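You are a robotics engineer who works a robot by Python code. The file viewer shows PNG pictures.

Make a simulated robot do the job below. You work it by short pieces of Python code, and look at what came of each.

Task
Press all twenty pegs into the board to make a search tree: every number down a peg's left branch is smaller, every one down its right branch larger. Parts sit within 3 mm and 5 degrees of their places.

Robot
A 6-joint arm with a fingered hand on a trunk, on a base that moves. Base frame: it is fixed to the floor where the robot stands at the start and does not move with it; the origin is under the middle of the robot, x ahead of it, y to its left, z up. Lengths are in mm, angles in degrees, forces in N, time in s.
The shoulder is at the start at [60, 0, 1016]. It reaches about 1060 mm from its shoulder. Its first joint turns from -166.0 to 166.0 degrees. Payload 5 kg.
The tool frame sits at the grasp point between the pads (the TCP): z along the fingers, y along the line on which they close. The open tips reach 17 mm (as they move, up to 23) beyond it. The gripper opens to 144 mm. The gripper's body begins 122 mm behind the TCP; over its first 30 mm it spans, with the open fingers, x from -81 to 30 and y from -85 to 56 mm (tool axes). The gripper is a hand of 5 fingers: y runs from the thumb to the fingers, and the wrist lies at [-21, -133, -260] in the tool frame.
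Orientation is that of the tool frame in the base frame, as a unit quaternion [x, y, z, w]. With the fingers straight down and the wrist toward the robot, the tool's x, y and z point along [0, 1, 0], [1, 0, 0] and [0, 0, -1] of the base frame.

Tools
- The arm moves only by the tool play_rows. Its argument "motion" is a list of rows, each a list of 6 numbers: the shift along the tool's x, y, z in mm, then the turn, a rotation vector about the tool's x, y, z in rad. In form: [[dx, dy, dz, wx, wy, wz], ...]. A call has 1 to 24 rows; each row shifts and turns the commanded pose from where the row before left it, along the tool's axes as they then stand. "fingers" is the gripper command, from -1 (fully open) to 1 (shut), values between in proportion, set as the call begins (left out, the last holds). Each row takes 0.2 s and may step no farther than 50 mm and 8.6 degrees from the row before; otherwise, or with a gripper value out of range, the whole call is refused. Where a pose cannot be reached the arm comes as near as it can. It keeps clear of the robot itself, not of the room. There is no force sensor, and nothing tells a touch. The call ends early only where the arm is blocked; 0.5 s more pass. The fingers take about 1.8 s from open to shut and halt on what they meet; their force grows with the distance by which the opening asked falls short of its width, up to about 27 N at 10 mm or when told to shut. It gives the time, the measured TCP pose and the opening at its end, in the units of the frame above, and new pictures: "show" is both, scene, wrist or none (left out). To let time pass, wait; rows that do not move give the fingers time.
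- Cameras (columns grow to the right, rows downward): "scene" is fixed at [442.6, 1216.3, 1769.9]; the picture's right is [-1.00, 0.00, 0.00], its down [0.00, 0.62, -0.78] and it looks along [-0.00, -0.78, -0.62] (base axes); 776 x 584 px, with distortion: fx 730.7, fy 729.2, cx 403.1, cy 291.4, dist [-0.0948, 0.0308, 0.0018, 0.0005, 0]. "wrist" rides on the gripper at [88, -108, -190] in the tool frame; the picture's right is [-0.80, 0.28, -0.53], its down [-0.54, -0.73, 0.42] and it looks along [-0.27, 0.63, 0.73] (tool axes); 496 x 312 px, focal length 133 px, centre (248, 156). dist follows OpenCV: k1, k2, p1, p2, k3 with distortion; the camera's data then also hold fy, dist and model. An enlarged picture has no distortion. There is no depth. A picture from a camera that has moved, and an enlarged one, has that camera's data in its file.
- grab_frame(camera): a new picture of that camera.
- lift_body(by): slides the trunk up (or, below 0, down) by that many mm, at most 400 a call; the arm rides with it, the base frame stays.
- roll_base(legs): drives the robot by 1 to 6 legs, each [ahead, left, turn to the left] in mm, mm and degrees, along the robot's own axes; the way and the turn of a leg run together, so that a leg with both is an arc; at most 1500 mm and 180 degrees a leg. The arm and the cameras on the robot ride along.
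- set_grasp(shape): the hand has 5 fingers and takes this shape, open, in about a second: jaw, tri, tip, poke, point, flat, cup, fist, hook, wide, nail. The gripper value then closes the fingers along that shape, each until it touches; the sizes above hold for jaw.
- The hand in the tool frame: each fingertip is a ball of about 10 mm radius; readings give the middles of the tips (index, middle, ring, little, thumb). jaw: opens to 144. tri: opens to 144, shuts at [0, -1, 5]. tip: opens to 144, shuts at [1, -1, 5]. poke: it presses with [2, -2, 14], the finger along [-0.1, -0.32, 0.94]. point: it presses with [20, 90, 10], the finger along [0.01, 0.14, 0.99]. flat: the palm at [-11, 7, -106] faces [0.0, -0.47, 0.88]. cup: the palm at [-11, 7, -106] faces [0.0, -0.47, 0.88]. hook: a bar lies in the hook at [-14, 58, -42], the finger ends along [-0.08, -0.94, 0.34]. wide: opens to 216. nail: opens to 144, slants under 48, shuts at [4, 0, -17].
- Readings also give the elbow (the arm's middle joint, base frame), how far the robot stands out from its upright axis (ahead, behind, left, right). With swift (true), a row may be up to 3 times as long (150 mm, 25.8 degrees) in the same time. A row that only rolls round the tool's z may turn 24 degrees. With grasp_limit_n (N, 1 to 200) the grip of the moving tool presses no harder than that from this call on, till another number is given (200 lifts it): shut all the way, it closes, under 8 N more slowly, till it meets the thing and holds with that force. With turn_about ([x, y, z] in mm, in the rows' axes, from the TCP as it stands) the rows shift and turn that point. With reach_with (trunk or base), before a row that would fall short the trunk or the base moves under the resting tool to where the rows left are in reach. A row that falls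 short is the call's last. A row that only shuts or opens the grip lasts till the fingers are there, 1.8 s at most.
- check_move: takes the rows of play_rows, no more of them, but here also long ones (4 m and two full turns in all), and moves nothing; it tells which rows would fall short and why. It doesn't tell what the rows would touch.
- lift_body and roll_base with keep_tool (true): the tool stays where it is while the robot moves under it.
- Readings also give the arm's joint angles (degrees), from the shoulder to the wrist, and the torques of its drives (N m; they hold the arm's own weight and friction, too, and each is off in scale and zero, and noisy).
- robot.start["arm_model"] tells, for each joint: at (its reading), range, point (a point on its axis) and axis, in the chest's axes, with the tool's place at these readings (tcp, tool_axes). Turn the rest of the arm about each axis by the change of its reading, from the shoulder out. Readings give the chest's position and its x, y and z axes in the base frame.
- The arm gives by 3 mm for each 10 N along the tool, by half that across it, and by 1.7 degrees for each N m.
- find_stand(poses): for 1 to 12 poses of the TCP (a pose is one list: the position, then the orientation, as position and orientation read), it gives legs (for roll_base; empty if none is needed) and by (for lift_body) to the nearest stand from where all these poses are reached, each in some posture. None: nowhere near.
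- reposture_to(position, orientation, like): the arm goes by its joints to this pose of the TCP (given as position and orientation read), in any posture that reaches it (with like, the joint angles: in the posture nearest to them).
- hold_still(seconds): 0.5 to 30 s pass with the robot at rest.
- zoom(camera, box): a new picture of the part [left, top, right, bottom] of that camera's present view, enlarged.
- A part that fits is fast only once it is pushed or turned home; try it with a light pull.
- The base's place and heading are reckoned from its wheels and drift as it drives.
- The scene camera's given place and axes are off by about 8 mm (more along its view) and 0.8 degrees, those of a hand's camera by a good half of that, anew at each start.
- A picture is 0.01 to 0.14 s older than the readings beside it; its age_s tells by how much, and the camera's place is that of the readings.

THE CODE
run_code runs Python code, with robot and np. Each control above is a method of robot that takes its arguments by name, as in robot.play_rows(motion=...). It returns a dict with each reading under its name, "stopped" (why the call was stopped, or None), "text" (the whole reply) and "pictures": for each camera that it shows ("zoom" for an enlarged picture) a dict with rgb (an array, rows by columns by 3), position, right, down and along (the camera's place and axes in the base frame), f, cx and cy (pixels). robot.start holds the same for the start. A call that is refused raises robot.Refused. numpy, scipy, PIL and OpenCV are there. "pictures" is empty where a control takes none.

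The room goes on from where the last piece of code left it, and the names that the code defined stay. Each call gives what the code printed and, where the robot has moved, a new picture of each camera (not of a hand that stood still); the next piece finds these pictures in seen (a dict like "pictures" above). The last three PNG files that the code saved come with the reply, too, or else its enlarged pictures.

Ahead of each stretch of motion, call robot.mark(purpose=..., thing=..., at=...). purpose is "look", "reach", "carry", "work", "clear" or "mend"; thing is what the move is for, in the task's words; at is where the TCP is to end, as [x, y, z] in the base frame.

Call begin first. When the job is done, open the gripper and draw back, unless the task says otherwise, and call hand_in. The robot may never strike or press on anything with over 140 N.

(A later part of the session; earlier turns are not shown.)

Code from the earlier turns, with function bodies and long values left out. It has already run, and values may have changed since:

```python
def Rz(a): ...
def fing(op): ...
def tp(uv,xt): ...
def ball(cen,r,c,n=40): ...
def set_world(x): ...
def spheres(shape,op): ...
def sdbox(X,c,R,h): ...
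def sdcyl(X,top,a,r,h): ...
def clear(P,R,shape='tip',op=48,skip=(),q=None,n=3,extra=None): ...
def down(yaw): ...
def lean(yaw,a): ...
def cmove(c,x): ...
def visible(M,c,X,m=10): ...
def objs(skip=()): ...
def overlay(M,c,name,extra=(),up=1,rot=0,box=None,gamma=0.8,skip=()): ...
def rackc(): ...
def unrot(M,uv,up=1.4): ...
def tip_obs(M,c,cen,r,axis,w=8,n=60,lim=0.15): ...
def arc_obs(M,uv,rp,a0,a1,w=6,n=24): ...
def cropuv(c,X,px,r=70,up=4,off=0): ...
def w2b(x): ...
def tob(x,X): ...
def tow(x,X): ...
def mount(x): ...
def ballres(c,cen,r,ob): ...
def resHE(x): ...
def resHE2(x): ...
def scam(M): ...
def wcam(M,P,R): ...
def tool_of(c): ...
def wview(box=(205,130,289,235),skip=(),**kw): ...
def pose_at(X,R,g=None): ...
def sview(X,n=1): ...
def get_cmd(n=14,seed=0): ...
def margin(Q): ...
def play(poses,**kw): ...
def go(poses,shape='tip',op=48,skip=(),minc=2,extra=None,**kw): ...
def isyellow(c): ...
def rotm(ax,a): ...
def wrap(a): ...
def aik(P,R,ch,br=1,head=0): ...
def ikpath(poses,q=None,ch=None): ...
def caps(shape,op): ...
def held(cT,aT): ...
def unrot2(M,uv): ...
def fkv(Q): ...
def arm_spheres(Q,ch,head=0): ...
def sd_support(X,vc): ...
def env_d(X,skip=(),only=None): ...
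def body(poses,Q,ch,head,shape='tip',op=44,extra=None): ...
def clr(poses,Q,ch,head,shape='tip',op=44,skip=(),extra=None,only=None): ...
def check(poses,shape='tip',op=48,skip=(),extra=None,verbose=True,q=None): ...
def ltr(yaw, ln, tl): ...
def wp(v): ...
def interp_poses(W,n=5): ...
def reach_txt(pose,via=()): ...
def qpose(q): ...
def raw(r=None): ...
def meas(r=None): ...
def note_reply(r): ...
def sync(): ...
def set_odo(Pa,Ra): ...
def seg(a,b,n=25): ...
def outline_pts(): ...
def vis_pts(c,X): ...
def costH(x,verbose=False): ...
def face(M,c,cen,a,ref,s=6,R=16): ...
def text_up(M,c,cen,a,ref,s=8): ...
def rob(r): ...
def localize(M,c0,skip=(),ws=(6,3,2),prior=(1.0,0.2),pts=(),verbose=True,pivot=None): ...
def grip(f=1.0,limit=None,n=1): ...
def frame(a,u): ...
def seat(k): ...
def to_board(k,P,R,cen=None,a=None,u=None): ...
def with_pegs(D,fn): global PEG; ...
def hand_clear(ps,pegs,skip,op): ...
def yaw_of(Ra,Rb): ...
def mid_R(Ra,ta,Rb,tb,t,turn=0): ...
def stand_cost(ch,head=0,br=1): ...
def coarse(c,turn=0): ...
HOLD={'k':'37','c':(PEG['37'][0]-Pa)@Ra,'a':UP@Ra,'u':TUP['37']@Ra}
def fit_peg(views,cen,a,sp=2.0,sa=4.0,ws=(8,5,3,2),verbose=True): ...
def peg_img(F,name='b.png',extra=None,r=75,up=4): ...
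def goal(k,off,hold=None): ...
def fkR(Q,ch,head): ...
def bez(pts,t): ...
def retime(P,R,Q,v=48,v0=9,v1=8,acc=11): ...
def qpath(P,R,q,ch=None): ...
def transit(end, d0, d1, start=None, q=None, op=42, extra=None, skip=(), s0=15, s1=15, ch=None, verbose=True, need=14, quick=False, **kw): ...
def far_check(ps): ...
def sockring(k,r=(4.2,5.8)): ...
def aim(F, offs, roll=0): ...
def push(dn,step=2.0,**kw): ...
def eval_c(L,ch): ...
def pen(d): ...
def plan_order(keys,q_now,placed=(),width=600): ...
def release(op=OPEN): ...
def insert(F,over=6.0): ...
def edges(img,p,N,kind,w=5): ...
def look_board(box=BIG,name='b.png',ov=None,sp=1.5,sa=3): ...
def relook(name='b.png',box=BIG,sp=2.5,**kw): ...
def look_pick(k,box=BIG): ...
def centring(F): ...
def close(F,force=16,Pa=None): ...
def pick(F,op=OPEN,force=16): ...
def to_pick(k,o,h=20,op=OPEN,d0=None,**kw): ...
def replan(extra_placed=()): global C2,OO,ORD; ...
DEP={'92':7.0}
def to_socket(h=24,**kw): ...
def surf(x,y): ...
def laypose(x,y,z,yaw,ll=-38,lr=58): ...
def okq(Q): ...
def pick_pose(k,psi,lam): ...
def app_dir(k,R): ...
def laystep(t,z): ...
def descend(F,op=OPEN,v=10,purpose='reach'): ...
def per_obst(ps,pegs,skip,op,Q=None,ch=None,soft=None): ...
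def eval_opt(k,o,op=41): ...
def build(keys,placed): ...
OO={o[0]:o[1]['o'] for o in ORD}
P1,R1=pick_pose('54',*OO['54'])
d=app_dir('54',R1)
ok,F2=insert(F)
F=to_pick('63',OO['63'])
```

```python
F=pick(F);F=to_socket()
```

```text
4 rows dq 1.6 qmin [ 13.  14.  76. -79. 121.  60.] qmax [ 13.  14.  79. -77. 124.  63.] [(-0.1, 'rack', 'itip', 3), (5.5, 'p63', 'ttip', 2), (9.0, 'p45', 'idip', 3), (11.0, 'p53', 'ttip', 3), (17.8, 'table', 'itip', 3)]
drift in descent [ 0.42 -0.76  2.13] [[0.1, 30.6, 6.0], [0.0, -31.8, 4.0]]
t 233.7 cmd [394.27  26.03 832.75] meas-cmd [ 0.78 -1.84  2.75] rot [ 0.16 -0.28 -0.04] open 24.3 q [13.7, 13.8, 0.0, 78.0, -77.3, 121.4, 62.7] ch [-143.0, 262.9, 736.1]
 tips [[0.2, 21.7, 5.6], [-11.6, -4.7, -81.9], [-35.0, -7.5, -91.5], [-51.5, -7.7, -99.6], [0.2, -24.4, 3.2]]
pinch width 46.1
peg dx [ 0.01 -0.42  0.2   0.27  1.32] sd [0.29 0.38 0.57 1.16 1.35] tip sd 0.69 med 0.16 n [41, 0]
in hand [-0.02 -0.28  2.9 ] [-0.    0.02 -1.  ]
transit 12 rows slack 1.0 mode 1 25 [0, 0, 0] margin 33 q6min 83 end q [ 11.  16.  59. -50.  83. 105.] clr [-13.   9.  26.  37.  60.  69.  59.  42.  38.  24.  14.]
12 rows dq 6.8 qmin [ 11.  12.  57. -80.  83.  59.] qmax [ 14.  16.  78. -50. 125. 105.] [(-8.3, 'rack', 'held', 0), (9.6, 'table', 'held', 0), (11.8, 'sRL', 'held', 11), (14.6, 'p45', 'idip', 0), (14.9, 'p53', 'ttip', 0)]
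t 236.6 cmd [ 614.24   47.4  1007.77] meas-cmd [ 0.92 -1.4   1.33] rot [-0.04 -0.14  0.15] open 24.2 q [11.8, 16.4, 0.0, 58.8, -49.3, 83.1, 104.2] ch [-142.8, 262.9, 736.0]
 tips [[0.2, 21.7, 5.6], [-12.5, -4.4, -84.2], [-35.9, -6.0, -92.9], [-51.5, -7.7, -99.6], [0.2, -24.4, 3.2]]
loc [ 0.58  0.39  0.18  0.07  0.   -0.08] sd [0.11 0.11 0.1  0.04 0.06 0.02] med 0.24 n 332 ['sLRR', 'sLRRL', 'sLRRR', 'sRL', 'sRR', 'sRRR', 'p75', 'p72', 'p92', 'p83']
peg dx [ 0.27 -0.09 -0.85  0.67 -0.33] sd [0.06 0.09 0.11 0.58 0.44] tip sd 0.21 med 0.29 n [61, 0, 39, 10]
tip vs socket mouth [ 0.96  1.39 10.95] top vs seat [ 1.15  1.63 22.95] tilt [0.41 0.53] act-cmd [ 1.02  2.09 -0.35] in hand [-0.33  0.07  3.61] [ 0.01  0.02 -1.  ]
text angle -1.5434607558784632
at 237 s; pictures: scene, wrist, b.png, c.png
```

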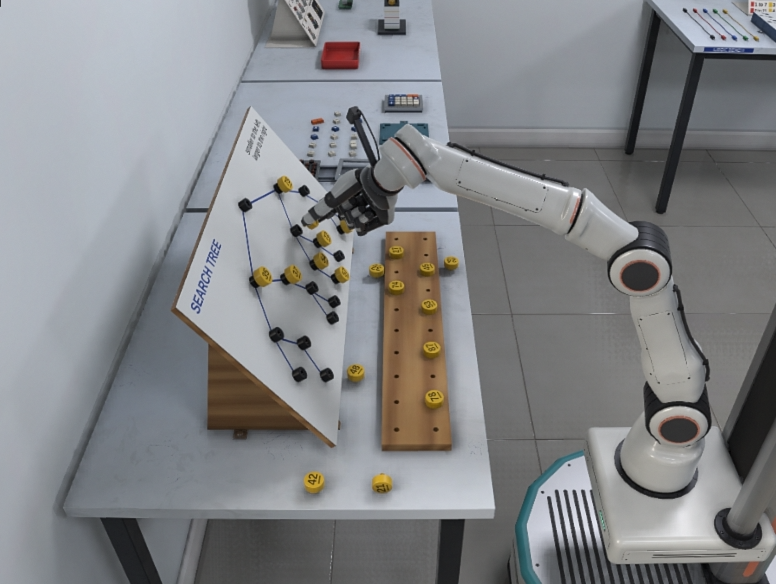

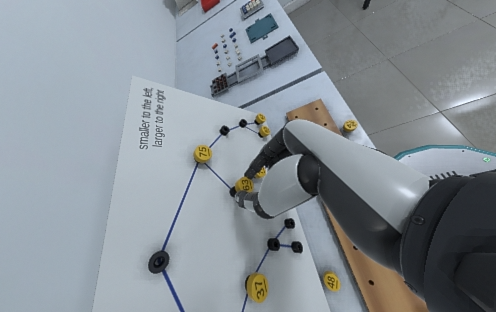

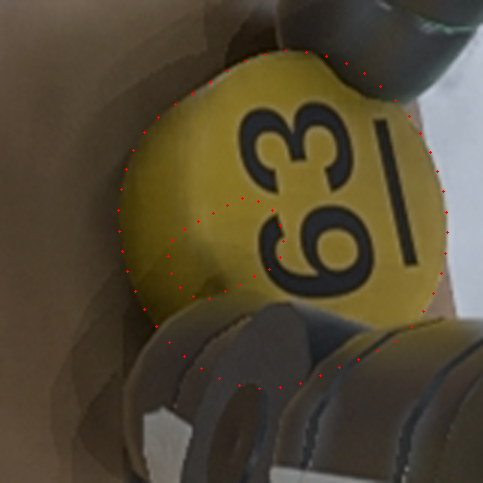

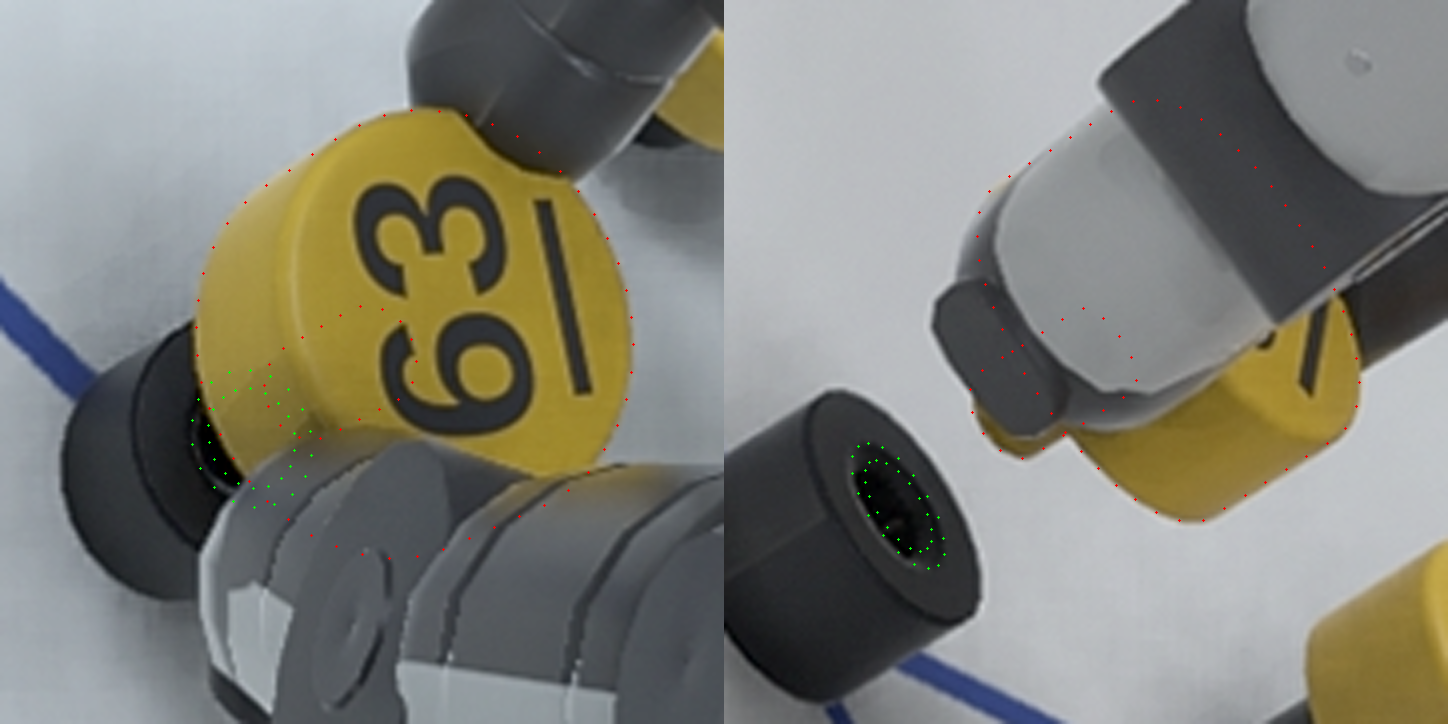

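```python
ok,F2=insert(F);assert ok
P1,R1=pick_pose('48',*OO['48']);d=app_dir('48',R1)
for h in(0,5,10,20): print(h,[t[:3] for t in clr([(P1+h*d,R1)],None,None,0,op=41)[:4]])
for o in((-90,0),(-90,-5),(-90,-10),(-85,0),(-95,0),(-100,0),(-90,5)): print(o,eval_opt('48',o),eval_opt('48',o,36)[1])
```

```text
14 rows dq 2.9 qmin [ 11.  15.  60. -50.  79. 106.] qmax [ 11.  18.  62. -50.  80. 108.] [(10.8, 'board', 'ttip', 9), (20.4, 'p72', 'idip', 9), (31.5, 'sRLR', 'itip', 9), (46.4, 'p54', 'r2', 9), (55.4, 'sRLL', 'itip', 9)]
t 239.7 cmd [631.1   48.73 993.91] meas-cmd [ 2.46 -0.93  0.09] rot [ 0.22 -0.08  0.12] open 24.1 q [11.0, 17.9, 0.0, 59.4, -49.7, 79.8, 106.7] ch [-142.5, 262.9, 736.0]
 tips [[0.2, 21.7, 5.6], [-12.5, -4.4, -84.2], [-35.9, -6.0, -92.9], [-51.5, -7.7, -99.6], [0.2, -24.4, 3.2]]
loc [ 0.16 -0.13  0.77  0.    0.03 -0.03] sd [0.09 0.09 0.09 0.04 0.05 0.02] med 0.24 n 306 ['sLRR', 'sLRRL', 'sLRRR', 'sRR', 'sRRR', 'p75', 'p72', 'p92', 'p83']
peg dx [ 0.36 -0.1  -0.1   0.9  -0.42] sd [0.09 0.11 0.18 0.74 0.62] tip sd 0.31 med 0.24 n [64, 0, 38, 0]
tip vs socket mouth [  0.01  -0.16 -12.47] top vs seat [ 0.26  0.28 -0.47] tilt [0.56 0.98] act-cmd [ 1.09  2.2  -1.65] in hand [-0.07  0.08  3.96] [ 0.03  0.02 -1.  ]
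63 SEATED
0 [(5.9, 'p48', 'ttip'), (8.4, 'board', 'idip'), (9.6, 'table', 'itip'), (15.1, 'sLLRL', 'tmid')]
5 [(5.9, 'p48', 'ttip'), (11.8, 'board', 'idip'), (14.3, 'table', 'itip'), (17.1, 'sLLRL', 'tmid')]
10 [(6.5, 'p48', 'ttip'), (14.3, 'board', 'ttip'), (19.0, 'table', 'itip'), (19.3, 'sLLRL', 'tmid')]
20 [(11.2, 'p48', 'itip'), (19.0, 'board', 'ttip'), (23.6, 'sLLRL', 'tmid'), (28.4, 'table', 'itip')]
(-90, 0) ((8.4, 'board', 12.6, 'table'), (3.7, 'sLRRL', 10.8, 'board'), array([-12.,  26.,  62., -79., 122.,  57.]), array([   5.,   -8.,  120., -109.,   33.,  151.])) (4.6, 'sLRRL', 10.8, 'board')
(-90, -5) ((10.0, 'board', 12.6, 'table'), (3.8, 'sLRRL', 10.8, 'board'), array([-13.,  22.,  69., -75., 114.,  66.]), array([   6.,   -9.,  123., -123.,   31.,  169.])) (4.7, 'sLRRL', 10.8, 'board')
(-90, -10) ((11.6, 'board', 12.7, 'table'), (3.9, 'sLRRL', 10.9, 'board'), array([-13.,  18.,  75., -72., 106.,  75.]), array([   8.,   -9.,  126., -139.,   32., -174.])) (4.8, 'sLRRL', 10.9, 'board')
(-85, 0) ((4.9, 'board', 12.6, 'table'), (5.9, 'sLRRL', 10.8, 'board'), array([-12.,  24.,  66., -76., 116.,  57.]), array([   6.,   -9.,  122., -117.,   31.,  156.])) (6.6, 'sLRRL', 10.8, 'board')
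(-95, 0) ((6.5, 'board', 11.0, 'sLLRL'), (1.9, 'sLRRL', 10.8, 'board'), array([-12.,  29.,  58., -82., 128.,  56.]), array([   4.,   -8.,  119., -101.,   35.,  147.])) (2.9, 'sLRRL', 10.8, 'board')
(-100, 0) ((3.2, 'board', 7.0, 'sLLRL'), (0.4, 'sLRRL', 10.8, 'board'), array([-12.,  32.,  54., -86., 135.,  55.]), array([  3.,  -7., 117., -94.,  38., 144.])) (1.5, 'sLRRL', 10.8, 'board')
(-90, 5) ((6.8, 'board', 10.1, 'sLLRL'), (3.7, 'sLRRL', 10.8, 'board'), array([-12.,  32.,  54., -85., 132.,  46.]), array([  3.,  -7., 117., -98.,  37., 136.])) (4.6, 'sLRRL', 10.8, 'board')
at 240 s; pictures: scene, wrist, b.png
```

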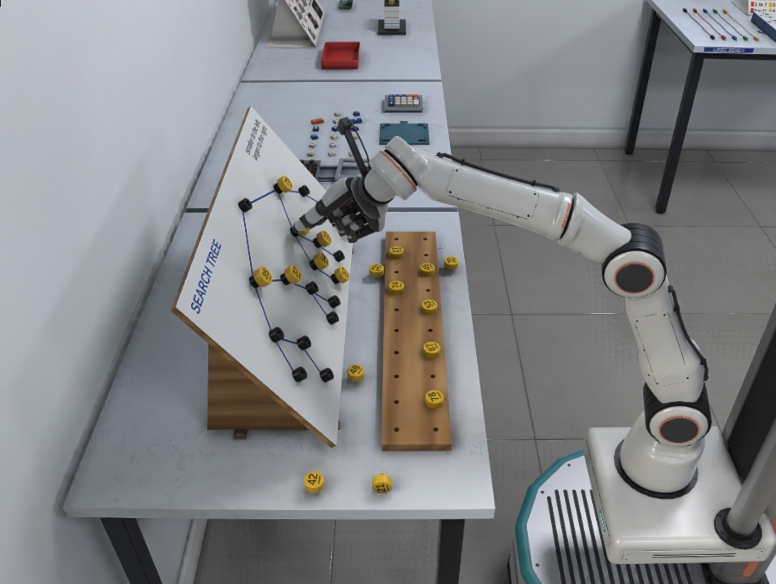

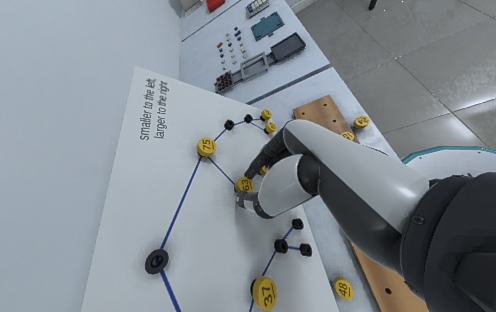

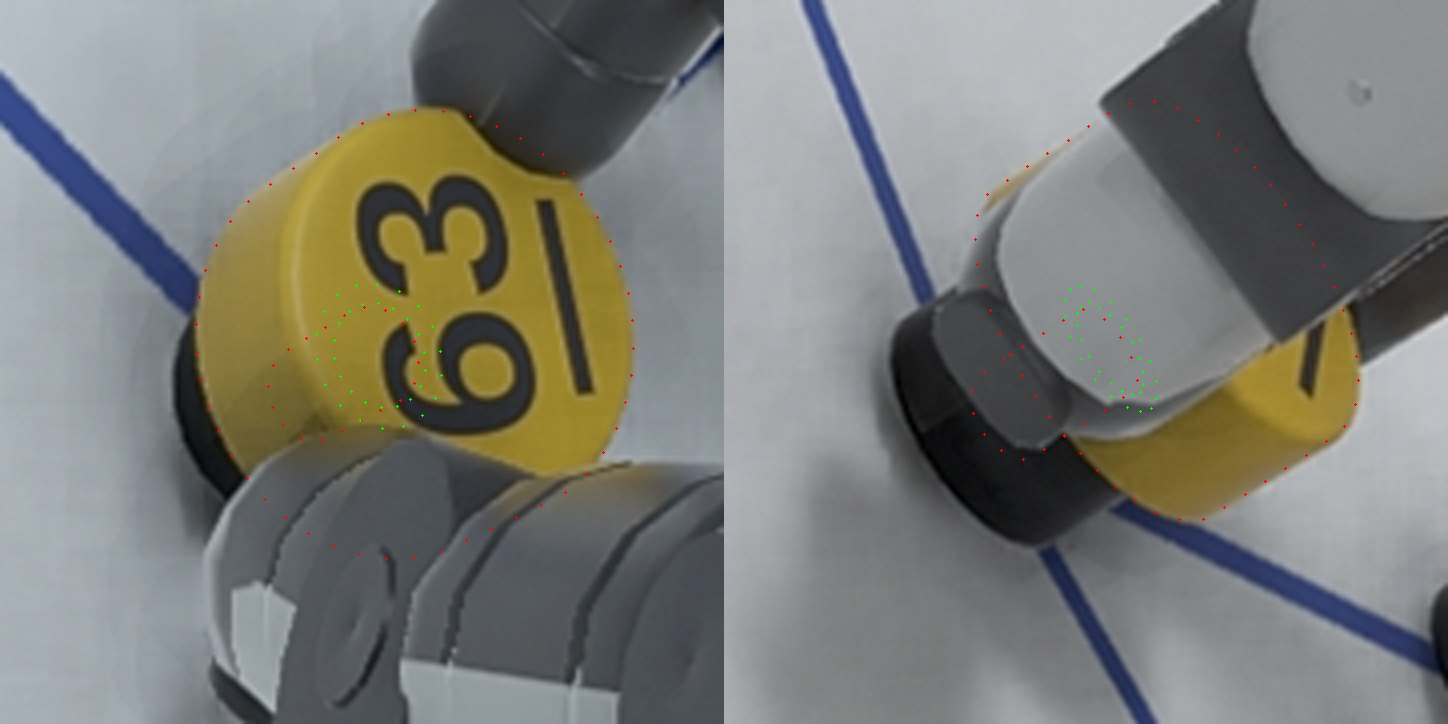

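```python
DEP['48']=4.2;OO['48']=(-89,0);release();F=to_pick('48',OO['48'])
```

```text
option ((8.3, 'board', 14.4, 'table'), (5.2, 'sLRRL', 12.6, 'board'), array([-12.,  26.,  62., -78., 121.,  56.]), array([   5.,   -9.,  121., -110.,   33.,  152.]))
transit 12 rows slack 1.0 mode 1 25 [0, 0, 0] margin 36 q6min 80 end q [-12.  25.  61. -80. 124.  53.] clr [ 6. 16. 23. 29. 25. 36. 36. 29. 34. 21. 14.]
12 rows dq 6.4 qmin [-12.  15.  61. -81.  80.  53.] qmax [ 11.  25.  63. -50. 125. 107.] [(8.5, 'p63', 'ttip', 0), (12.2, 'p48', 'itip', 11), (20.0, 'board', 'ttip', 11), (21.4, 'sRL', 'ttip', 0), (22.7, 'p72', 'itip', 0)]
t 244.2 cmd [526.54 270.39 845.17] meas-cmd [0.71 0.25 1.03] rot [ 0.11  0.12 -0.34] open 40.2 q [-12.2, 25.5, 0.0, 60.1, -80.5, 125.0, 52.9] ch [-142.6, 263.4, 736.0]
 tips [[0.6, 31.2, 6.3], [-11.8, -5.0, -67.0], [-35.9, -10.5, -78.6], [-51.4, -10.9, -87.8], [-0.1, -31.9, 3.8]]
loc [ 0.17  0.64  0.41 -0.07 -0.12  0.07] sd [0.03 0.04 0.04 0.01 0.01 0.01] med 0.28 n 634 ['sLL', 'sLLL', 'sLLR', 'sLLRL', 'sLRR', 'sLRRL', 'sLRRR', 'sRLRR', 'sRR', 'sRRR', 'p27', 'p32', 'p74', 'p48', 'p78', 'p37', 'p57', 'p72', 'p92', 'p83', 'p54', 'p63']
peg dx [-0.11 -0.01  0.03 -0.    0.11] sd [0.05 0.09 0.15 0.54 0.73] tip sd 0.25 med 0.12 n [85, 1, 42, 0]
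act-cmd [0.88 0.89 1.44] [ 0.05 -0.   -0.27]
at 244 s; pictures: scene, wrist, a.png
```

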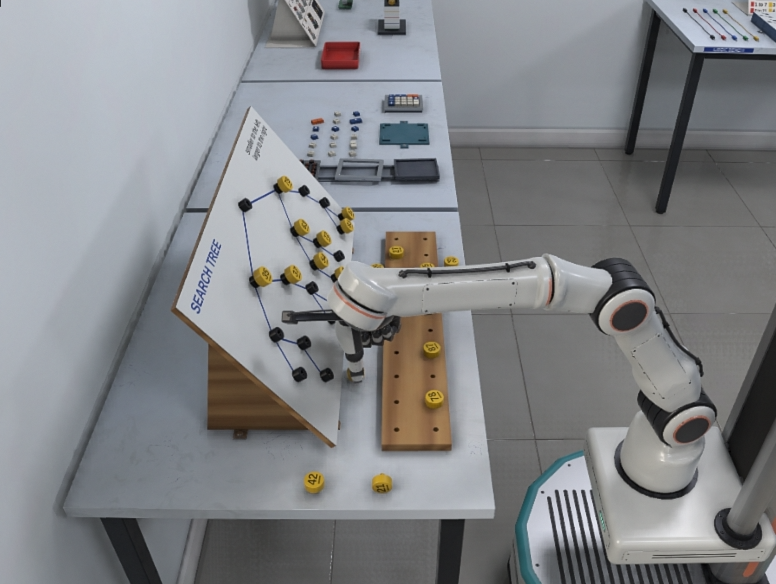

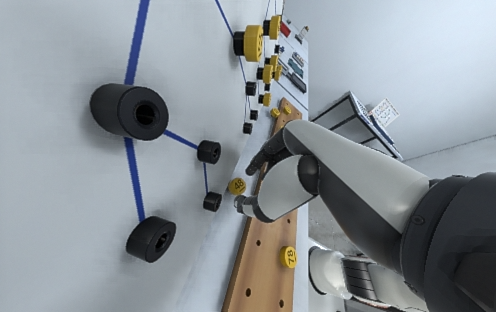

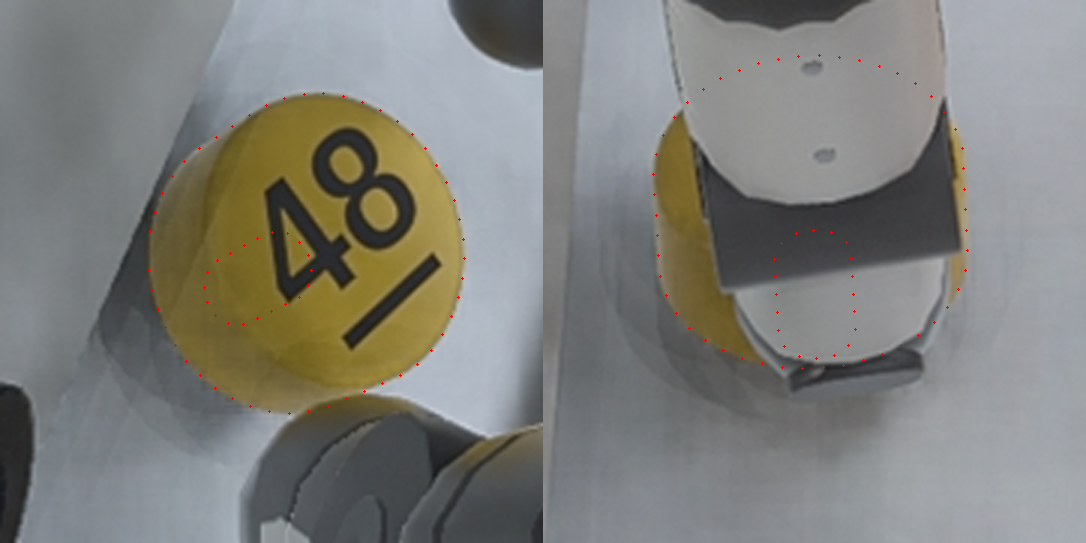

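```python
F=pick(F);F=to_socket()
```

```text
4 rows dq 1.8 qmin [-12.  25.  62. -80. 121.  54.] qmax [-12.  26.  63. -78. 123.  57.] [(5.0, 'p48', 'ttip', 3), (8.7, 'board', 'idip', 3), (9.9, 'table', 'itip', 3), (17.1, 'sLLRL', 'tmid', 3), (24.2, 'sLRRL', 'idip', 3)]
drift in descent [ 0.87 -1.31  1.41] [[0.6, 31.2, 6.3], [-0.1, -31.9, 3.8]]
loc [ 0.03  1.34 -0.74 -0.09 -0.16  0.06] sd [0.04 0.05 0.04 0.01 0.02 0.01] med 0.29 n 506 ['sLL', 'sLLL', 'sLLR', 'sLLRL', 'sLRR', 'sLRRL', 'sLRRR', 'sRLRR', 'sRRR', 'p27', 'p32', 'p48', 'p37', 'p57', 'p72', 'p92', 'p83', 'p54', 'p63']
peg dx [-0.04  0.04  0.16 -0.4  -0.63] sd [0.05 0.09 0.14 0.58 0.68] tip sd 0.27 med 0.15 n [89, 2, 34, 0]
act-cmd [1.61 0.27 1.7 ] [ 0.14 -0.04 -0.28]
off the planned pinch (tool axes) [ 0.72  0.63 -0.27]
t 247.6 cmd [532.26 269.5  824.86] meas-cmd [ 1.58 -1.07  2.84] rot [ 0.23  0.   -0.34] open 27.3 q [-11.9, 26.1, 0.0, 62.0, -78.1, 121.4, 56.3] ch [-142.6, 263.4, 736.0]
 tips [[1.4, 22.1, 5.0], [-12.2, -3.9, -82.8], [-35.3, -7.0, -92.4], [-51.8, -6.9, -100.1], [0.1, -23.7, 4.1]]
pinch width 45.8
peg dx [-0.17  0.19  0.07  0.47  1.14] sd [0.22 0.29 0.52 1.05 0.98] tip sd 0.62 med 0.12 n [60, 2]
in hand [-0.95 -0.32  1.14] [-0.01  0.02 -1.  ]
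transit 13 rows slack 1.0 mode 1 25 [0, 0, 0] margin 7 q6min 34 end q [   4.  -12.  122. -107.   34.  147.] clr [-2. 16. 23. 31. 36. 35. 32. 34. 29. 23. 14.]
13 rows dq 13.8 qmin [ -13.  -14.   62. -107.   34.   54.] qmax [  4.  26. 122. -72. 123. 147.] [(3.5, 'table', 'held', 0), (11.6, 'board', 'held', 0), (11.8, 'sLRRR', 'held', 12), (20.1, 'sLLRL', 'tmid', 0), (26.9, 'sLRRL', 'ttip', 12)]
t 250.7 cmd [542.   135.46 902.85] meas-cmd [ 1.39 -1.33  1.85] rot [ 0.29 -0.05 -0.17] open 27.3 q [4.7, -12.2, 0.0, 121.7, -105.6, 33.7, 146.3] ch [-143.2, 263.1, 736.0]
 tips [[1.4, 20.7, 5.2], [-11.9, -3.5, -82.9], [-36.5, -6.2, -93.4], [-51.8, -6.9, -100.1], [0.1, -23.7, 4.1]]
loc [-0.9   1.33  0.3   0.06 -0.09  0.04] sd [0.11 0.07 0.09 0.02 0.04 0.03] med 0.21 n 409 ['s0', 'sLRR', 'sLRRL', 'sLRRR', 'sRR', 'sRRR', 'p74', 'p37', 'p57', 'p75', 'p72', 'p54', 'p63']
peg dx [ 0.21 -0.42  0.22  0.16  0.3 ] sd [0.05 0.09 0.08 0.29 0.28] tip sd 0.13 med 0.24 n [68, 2, 65, 15]
tip vs socket mouth [ 0.48  2.35 12.79] top vs seat [ 0.39  2.36 24.79] tilt [-0.21  0.03] act-cmd [0.01 2.05 0.84] in hand [-0.83  0.17  1.19] [-0.    0.02 -1.  ]
text angle 0.4195136151440517
at 251 s; pictures: scene, wrist, a.png, b.png, c.png
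```

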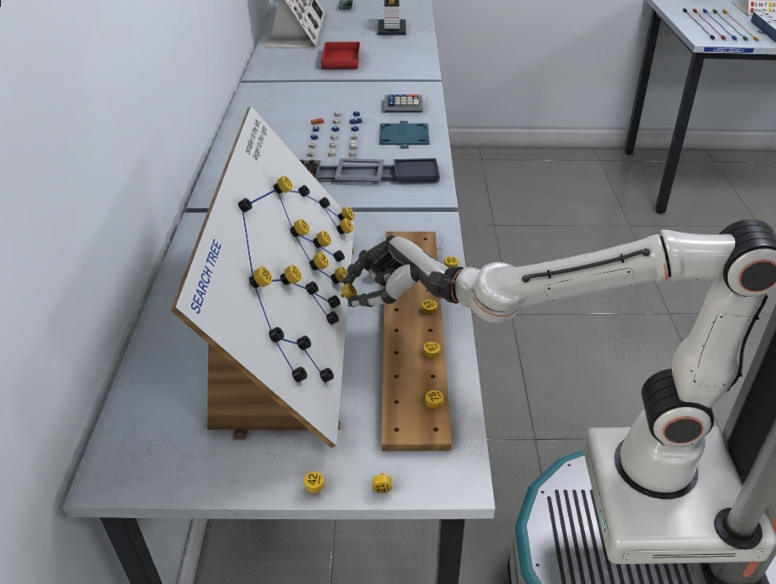

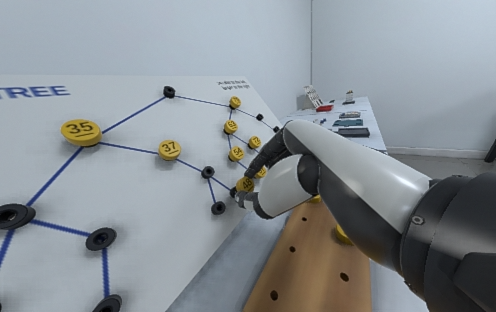

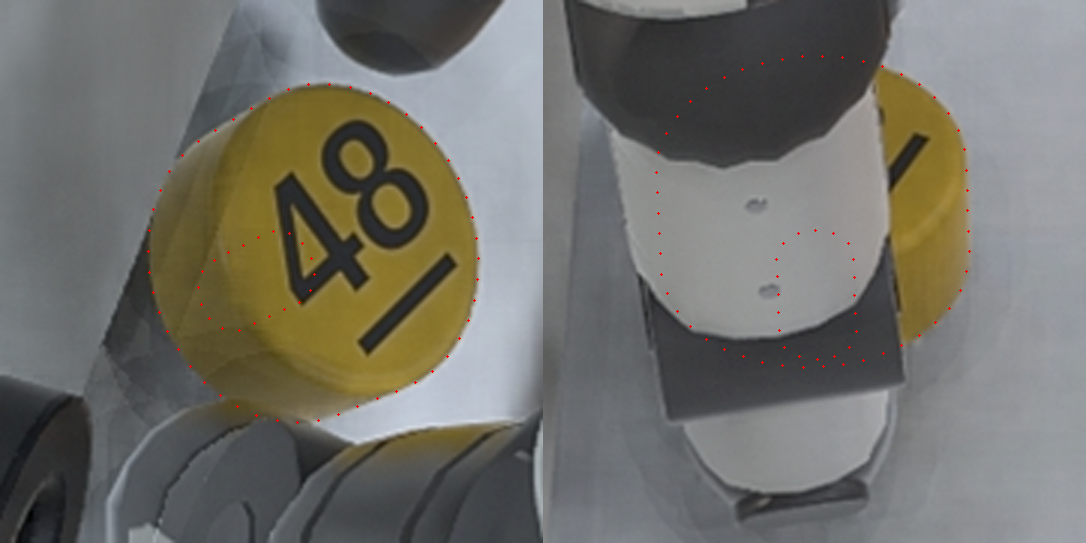

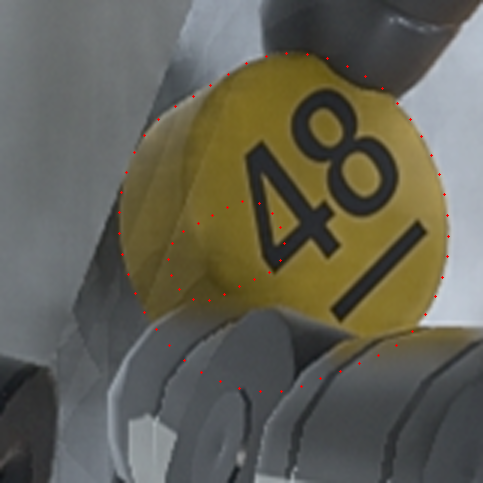

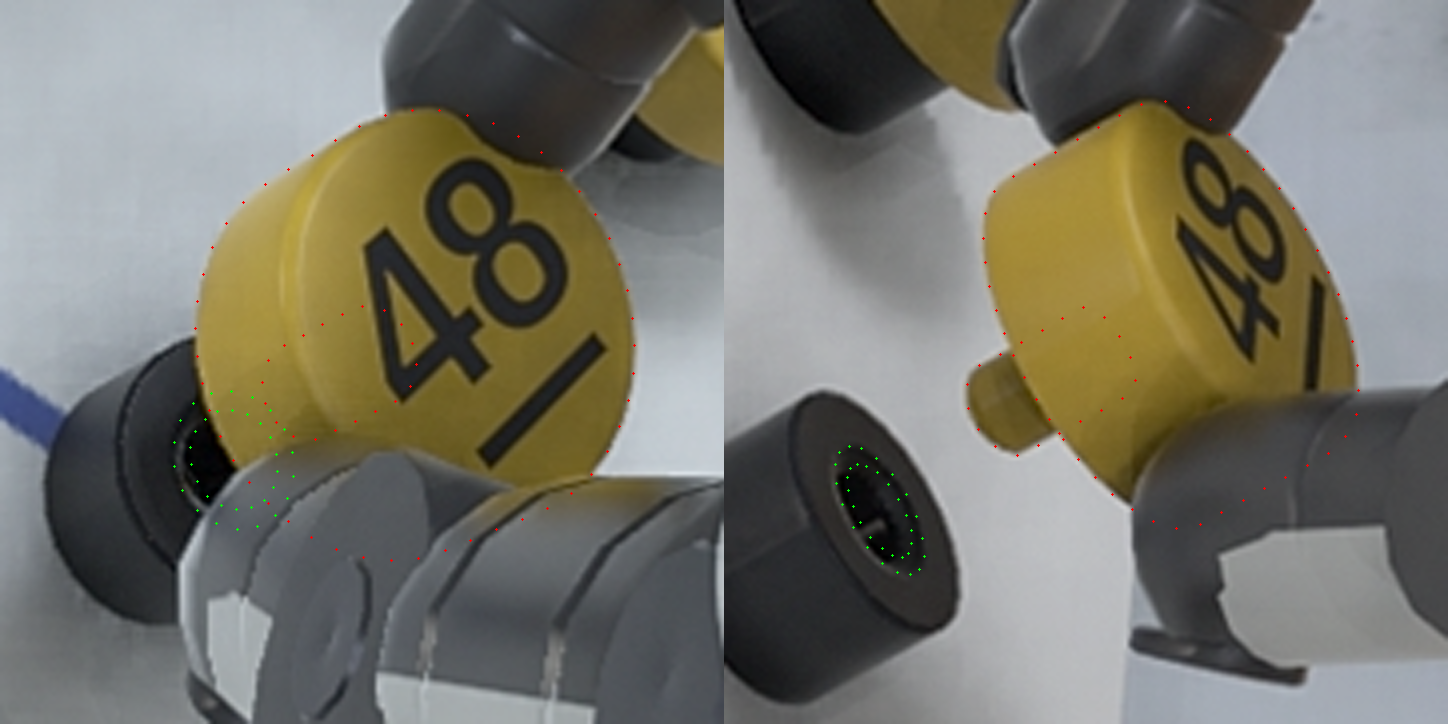

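```python
ok,F2=insert(F);assert ok
release();F=to_pick('87',OO['87'])
```

```text
14 rows dq 2.0 qmin [   4.  -11.  120. -111.   34.  148.] qmax [   4.   -7.  122. -107.   35.  152.] [(5.2, 'sLRRL', 'ttip', 9), (7.4, 'board', 'ttip', 9), (20.7, 'p57', 'idip', 9), (22.6, 'p54', 'idip', 9), (30.8, 'sRLLR', 'idip', 9)]
t 253.5 cmd [559.97 136.08 887.4 ] meas-cmd [ 1.72 -0.45  1.9 ] rot [-0.23 -0.01 -0.  ] open 27.6 q [4.4, -8.4, 0.0, 120.4, -110.0, 34.4, 151.1] ch [-142.9, 263.1, 736.0]
 tips [[1.4, 20.7, 5.2], [-11.9, -3.5, -82.9], [-36.5, -6.2, -93.4], [-51.8, -6.9, -100.1], [1.2, -23.8, 4.3]]
loc [-0.17  0.37 -0.62  0.11 -0.08  0.01] sd [0.13 0.07 0.08 0.02 0.04 0.03] med 0.21 n 351 ['s0', 'sLRR', 'sLRRL', 'sRR', 'sRRR', 'p37', 'p57', 'p75', 'p72', 'p54', 'p63']
peg dx [ 0.05  0.24  0.11 -0.41 -0.18] sd [0.05 0.09 0.08 0.37 0.31] tip sd 0.15 med 0.21 n [66, 2, 73, 0]
tip vs socket mouth [ -0.16   0.13 -12.15] top vs seat [-0.15 -0.03 -0.15] tilt [ 0.03 -0.36] act-cmd [ 0.1   1.93 -0.53] in hand [-0.66  0.    1.17] [-0.01  0.02 -1.  ]
48 SEATED
option ((13.3, 'rack', 22.3, 'table'), (14.5, 'board', 23.5, 'p92'), array([ -9.,   2.,  92., -75., 116.,  65.]), array([ 31.,  21.,  64., -31.,  59.,  92.]))
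transit 13 rows slack 1.0 mode 1 25 [0, 0, 0] margin 7 q6min 34 end q [ -9.   3.  89. -77. 120.  62.] clr [ 6. 13. 22. 36. 54. 60. 50. 39. 31. 23. 15.]
13 rows dq 14.0 qmin [ -10.  -14.   88. -109.   34.   61.] qmax [  4.   3. 122. -72. 121. 150.] [(6.9, 'p48', 'itip', 0), (13.4, 'sLRRL', 'ttip', 0), (13.9, 'p87', 'itip', 12), (18.8, 'sLRRR', 'itip', 0), (21.3, 'rack', 'itip', 12)]
t 258.0 cmd [393.18 214.72 854.18] meas-cmd [1.85 0.67 1.82] rot [ 0.34 -0.13  0.05] open 42.7 q [-8.8, 2.6, 0.0, 88.7, -76.6, 119.8, 61.2] ch [-143.0, 263.3, 736.0]
 tips [[0.0, 31.1, 6.1], [-12.2, -6.0, -67.8], [-34.5, -10.3, -79.8], [-50.7, -12.3, -88.3], [0.0, -31.6, 3.6]]
loc [-0.65  0.79  0.18 -0.1   0.04  0.01] sd [0.06 0.06 0.09 0.02 0.02 0.02] med 0.21 n 542 ['sLRR', 'sLRRL', 'sRLRR', 'p27', 'p32', 'p74', 'p24', 'p45', 'p53', 'p87', 'p57', 'p72', 'p92', 'p83', 'p54', 'p48']
peg dx [0.03 0.1  0.17 0.03 0.21] sd [0.05 0.09 0.13 0.48 0.78] tip sd 0.28 med 0.13 n [84, 0, 52, 0]
act-cmd [1.2  1.46 1.99] [ 0.24 -0.09  0.06]
at 258 s; pictures: scene, wrist, b.png, a.png
```

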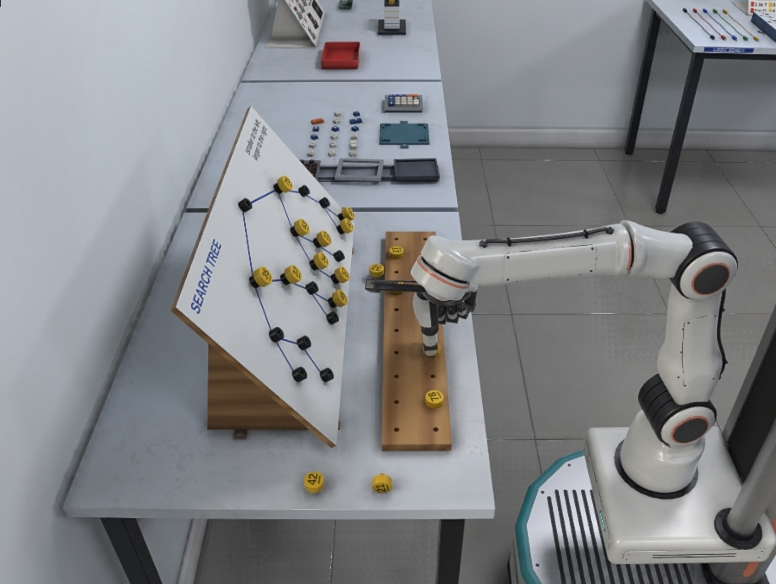

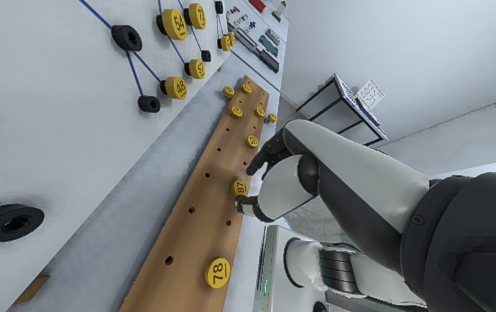

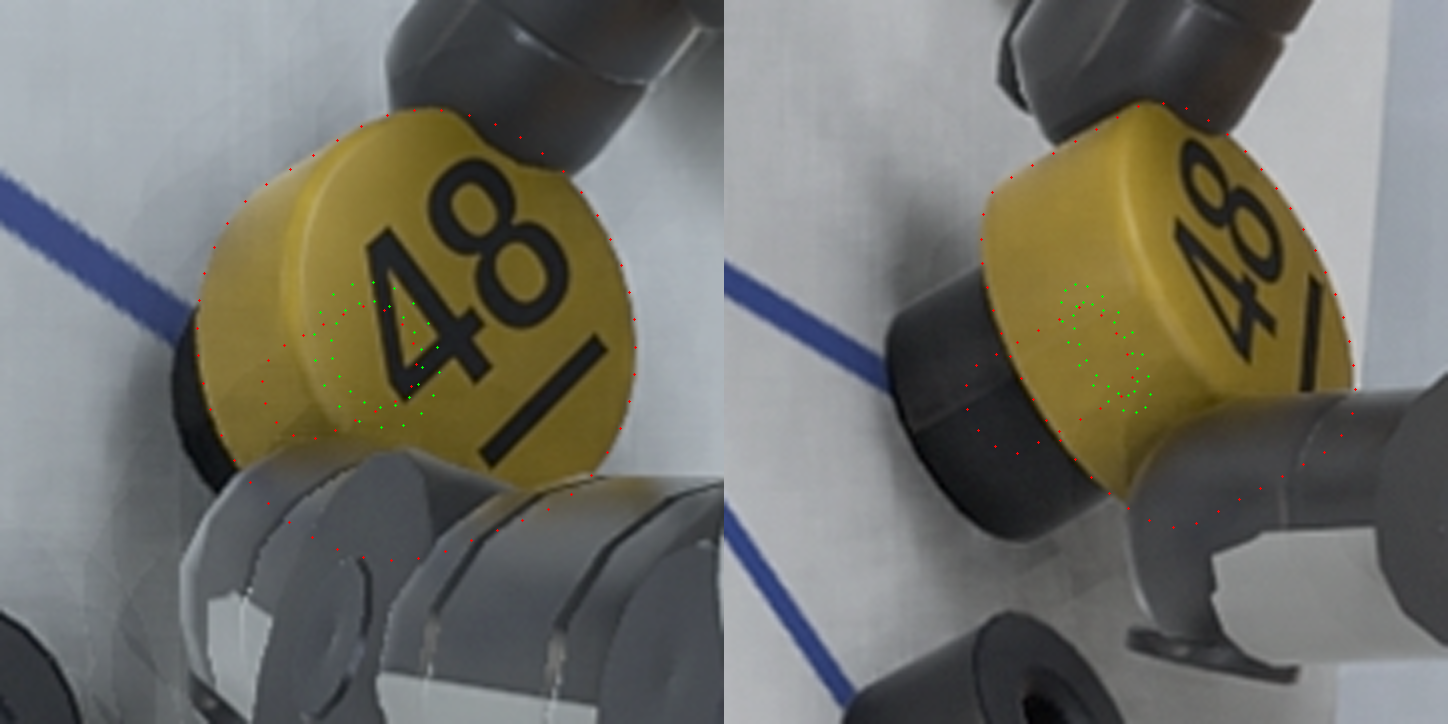

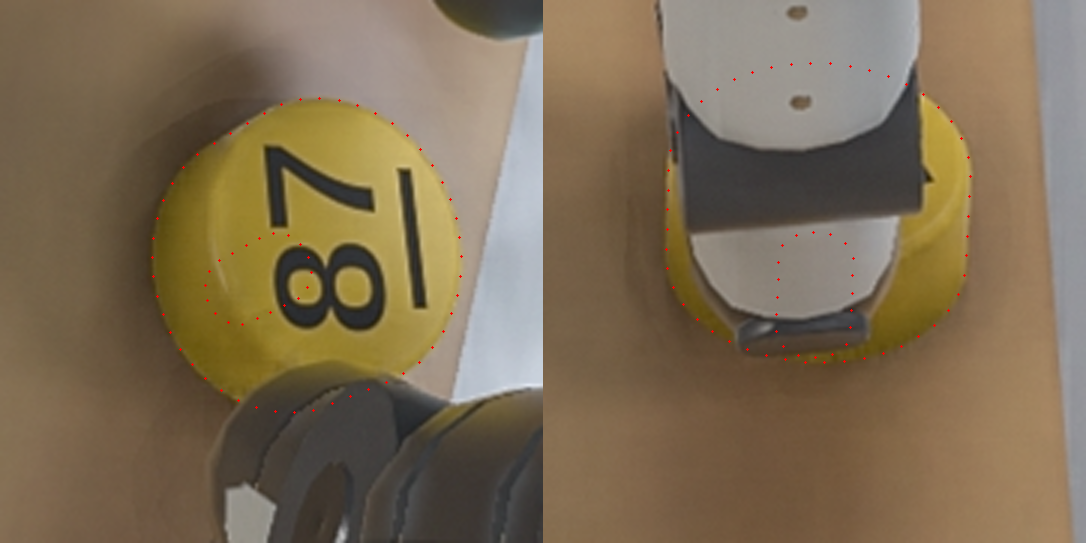

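```python
F=pick(F);F=to_socket()
```

```text
4 rows dq 1.5 qmin [ -9.   2.  90. -76. 116.  63.] qmax [ -9.   2.  93. -75. 119.  65.] [(-0.7, 'rack', 'itip', 3), (4.3, 'p87', 'ttip', 2), (17.3, 'table', 'itip', 3), (54.7, 'p53', 'idip', 3), (56.7, 'p78', 'tmid', 3)]
drift in descent [-1.   -1.14  0.89] [[-1.0, 30.3, 5.3], [0.0, -31.6, 3.6]]
t 261.7 cmd [391.98 213.27 832.19] meas-cmd [ 2.04 -1.17  3.41] rot [-0.02 -0.34  0.05] open 21.7 q [-8.6, 2.2, 0.0, 92.1, -74.6, 115.9, 65.1] ch [-143.1, 263.2, 736.1]
 tips [[0.6, 18.6, 6.2], [-11.7, -3.8, -82.3], [-35.4, -7.6, -92.7], [-51.9, -7.8, -100.9], [-0.5, -25.9, 4.3]]
pinch width 44.5
peg dx [-0.84 -2.31  1.12 -0.09  0.66] sd [0.19 0.28 0.5  0.86 1.07] tip sd 0.63 med 0.12 n [66, 0]
in hand [-0.83 -2.25  3.83] [ 0.    0.01 -1.  ]
transit 14 rows slack 1.0 mode 1 25 [0, 0, 0] margin 21 q6min 60 end q [ 32.  18.  66. -31.  60.  91.] clr [-11.   8.  22.  38.  57.  63.  67.  52.  38.  24.  14.]
14 rows dq 7.0 qmin [ -9.  -0.  66. -77.  60.  62.] qmax [ 32.  18.  92. -31. 119.  91.] [(-9.5, 'rack', 'held', 0), (8.5, 'table', 'held', 0), (11.8, 'sRRR', 'held', 13), (26.0, 'board', 'held', 13), (34.1, 'p92', 'itip', 13)]
t 265.1 cmd [ 578.87 -142.62  955.6 ] meas-cmd [-0.09 -3.27 -1.2 ] rot [0.23 0.06 0.12] open 21.5 q [32.1, 18.3, 0.0, 65.6, -30.2, 60.3, 89.9] ch [-144.7, 262.0, 735.8]
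 tips [[0.6, 18.6, 6.2], [-11.9, -4.7, -83.9], [-34.6, -6.4, -92.6], [-51.9, -7.8, -100.9], [-0.5, -25.9, 4.3]]
loc [ 0.93  2.01  1.4  -0.09  0.02 -0.17] sd [0.25 0.09 0.26 0.08 0.13 0.07] med 0.21 n 137 ['sRR', 'sRRR', 'p27', 'p32', 'p92']
peg dx [ 0.08  0.5   0.2   0.24 -0.68] sd [0.06 0.1  0.1  0.4  0.45] tip sd 0.17 med 0.21 n [59, 1, 54, 11]
tip vs socket mouth [ 0.51  0.72 11.49] top vs seat [ 0.84  0.87 23.49] tilt [0.73 0.31] act-cmd [ 1.27  0.63 -0.56] in hand [-0.82 -2.74  3.78] [ 0.01  0.02 -1.  ]
text angle -0.631102145526828
at 265 s; pictures: scene, wrist, b.png, c.png
```

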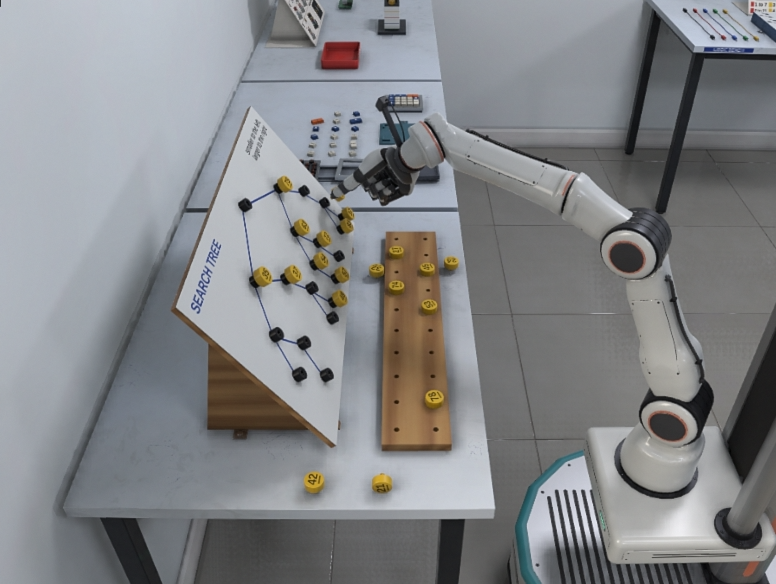

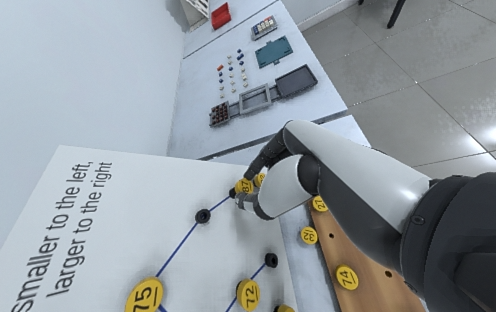

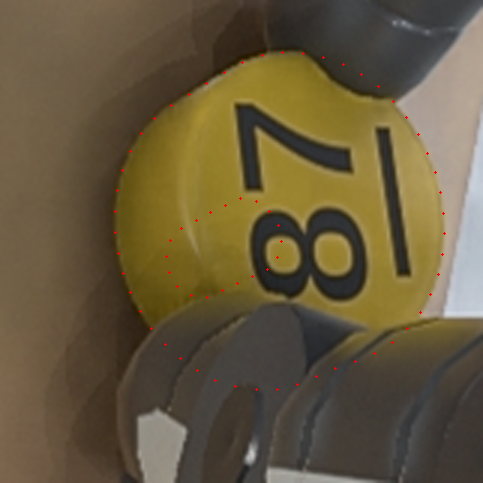

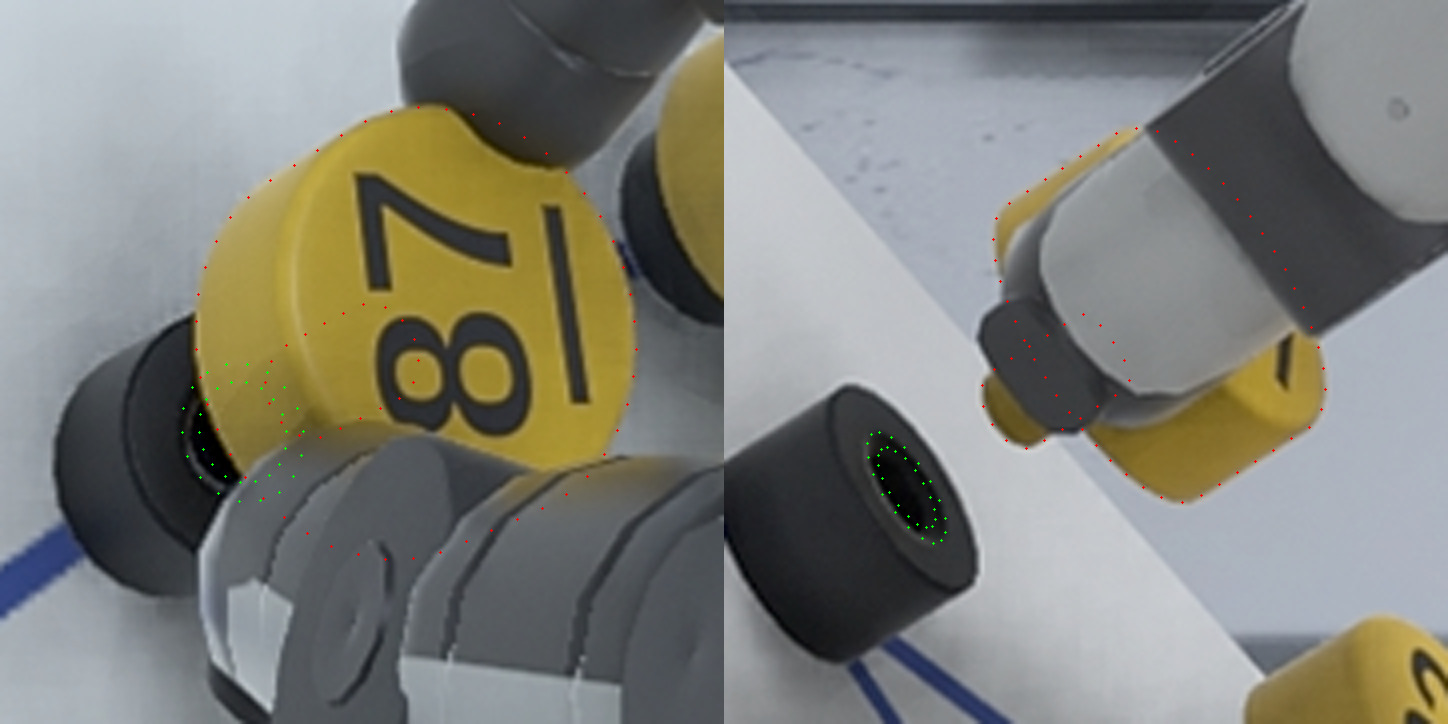

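```python
ok,F2=insert(F);assert ok
release();F=to_pick('27',OO['27'])
```

```text
14 rows dq 2.9 qmin [ 30.  18.  65. -33.  58.  93.] qmax [ 31.  21.  67. -32.  58.  95.] [(11.3, 'board', 'ttip', 9), (24.9, 'p92', 'itip', 9), (30.0, 'suppR', 'ttip', 9), (32.2, 'sRR', 'ttip', 9), (32.7, 'sRRRR', 'itip', 9)]
t 268.9 cmd [ 596.61 -141.53  942.13] meas-cmd [ 0.47 -1.06  0.07] rot [ 0.12 -0.19 -0.24] open 21.2 q [30.6, 20.0, 0.0, 65.6, -32.4, 57.9, 94.0] ch [-144.5, 262.0, 735.8]
 tips [[0.6, 18.6, 6.2], [-11.9, -4.7, -83.9], [-34.6, -6.4, -92.6], [-51.9, -7.8, -100.9], [-0.5, -25.9, 4.3]]
loc [ 1.18  0.4  -0.05  0.01  0.08 -0.  ] sd [0.25 0.08 0.33 0.09 0.13 0.09] med 0.21 n 93 ['sRR', 'p27', 'p32', 'p92']
peg dx [ 0.21 -0.08 -0.36  0.15 -0.13] sd [0.09 0.12 0.16 0.58 0.61] tip sd 0.26 med 0.22 n [63, 1, 53, 0]
tip vs socket mouth [ -0.46   0.18 -11.98] top vs seat [-0.47  0.16  0.02] tilt [-0.03 -0.03] act-cmd [ 0.69  0.96 -1.33] in hand [-0.93 -2.58  4.15] [ 0.01  0.02 -1.  ]
87 SEATED
option ((13.3, 'rack', 17.8, 'p32'), (14.5, 'board', 33.8, 'suppL'), array([ 24.,  25.,  63., -67., 101.,  47.]), array([-23.,   4.,  95., -74.,  81., 142.]))
transit 12 rows slack 1.0 mode 1 25 [0, 0, 0] margin 39 q6min 58 end q [ 24.  26.  59. -69. 104.  43.] clr [ 4. 15. 24. 34. 42. 45. 53. 52. 36. 23. 15.]
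12 rows dq 7.0 qmin [ 24.  18.  57. -69.  58.  42.] qmax [ 31.  26.  67. -32. 105.  93.] [(6.9, 'p87', 'ttip', 0), (13.9, 'p27', 'itip', 11), (20.1, 'sRRR', 'ttip', 0), (21.3, 'rack', 'itip', 11), (24.7, 'p92', 'itip', 0)]
t 273.3 cmd [462.57 -99.25 854.18] meas-cmd [1.13 0.22 0.52] rot [-0.11  0.01 -0.01] open 40.2 q [23.9, 25.7, 0.0, 58.7, -68.6, 104.2, 42.9] ch [-144.6, 262.1, 735.8]
 tips [[0.0, 31.0, 5.8], [-12.3, -6.2, -67.1], [-34.9, -10.4, -78.0], [-51.9, -12.0, -87.2], [0.0, -32.2, 4.3]]
loc [0.34 0.7  0.5  0.08 0.09 0.02] sd [0.03 0.05 0.06 0.06 0.03 0.02] med 0.27 n 279 ['sRLRR', 'p27', 'p32', 'p24', 'p45', 'p92', 'p83', 'p87']
peg dx [ 0.09 -0.17 -0.14 -0.09 -0.08] sd [0.07 0.09 0.11 0.53 0.47] tip sd 0.18 med 0.15 n [68, 2, 59, 2]
act-cmd [1.47 0.91 1.02] [-0.04  0.1   0.02]
at 273 s; pictures: scene, wrist, b.png, a.png
```

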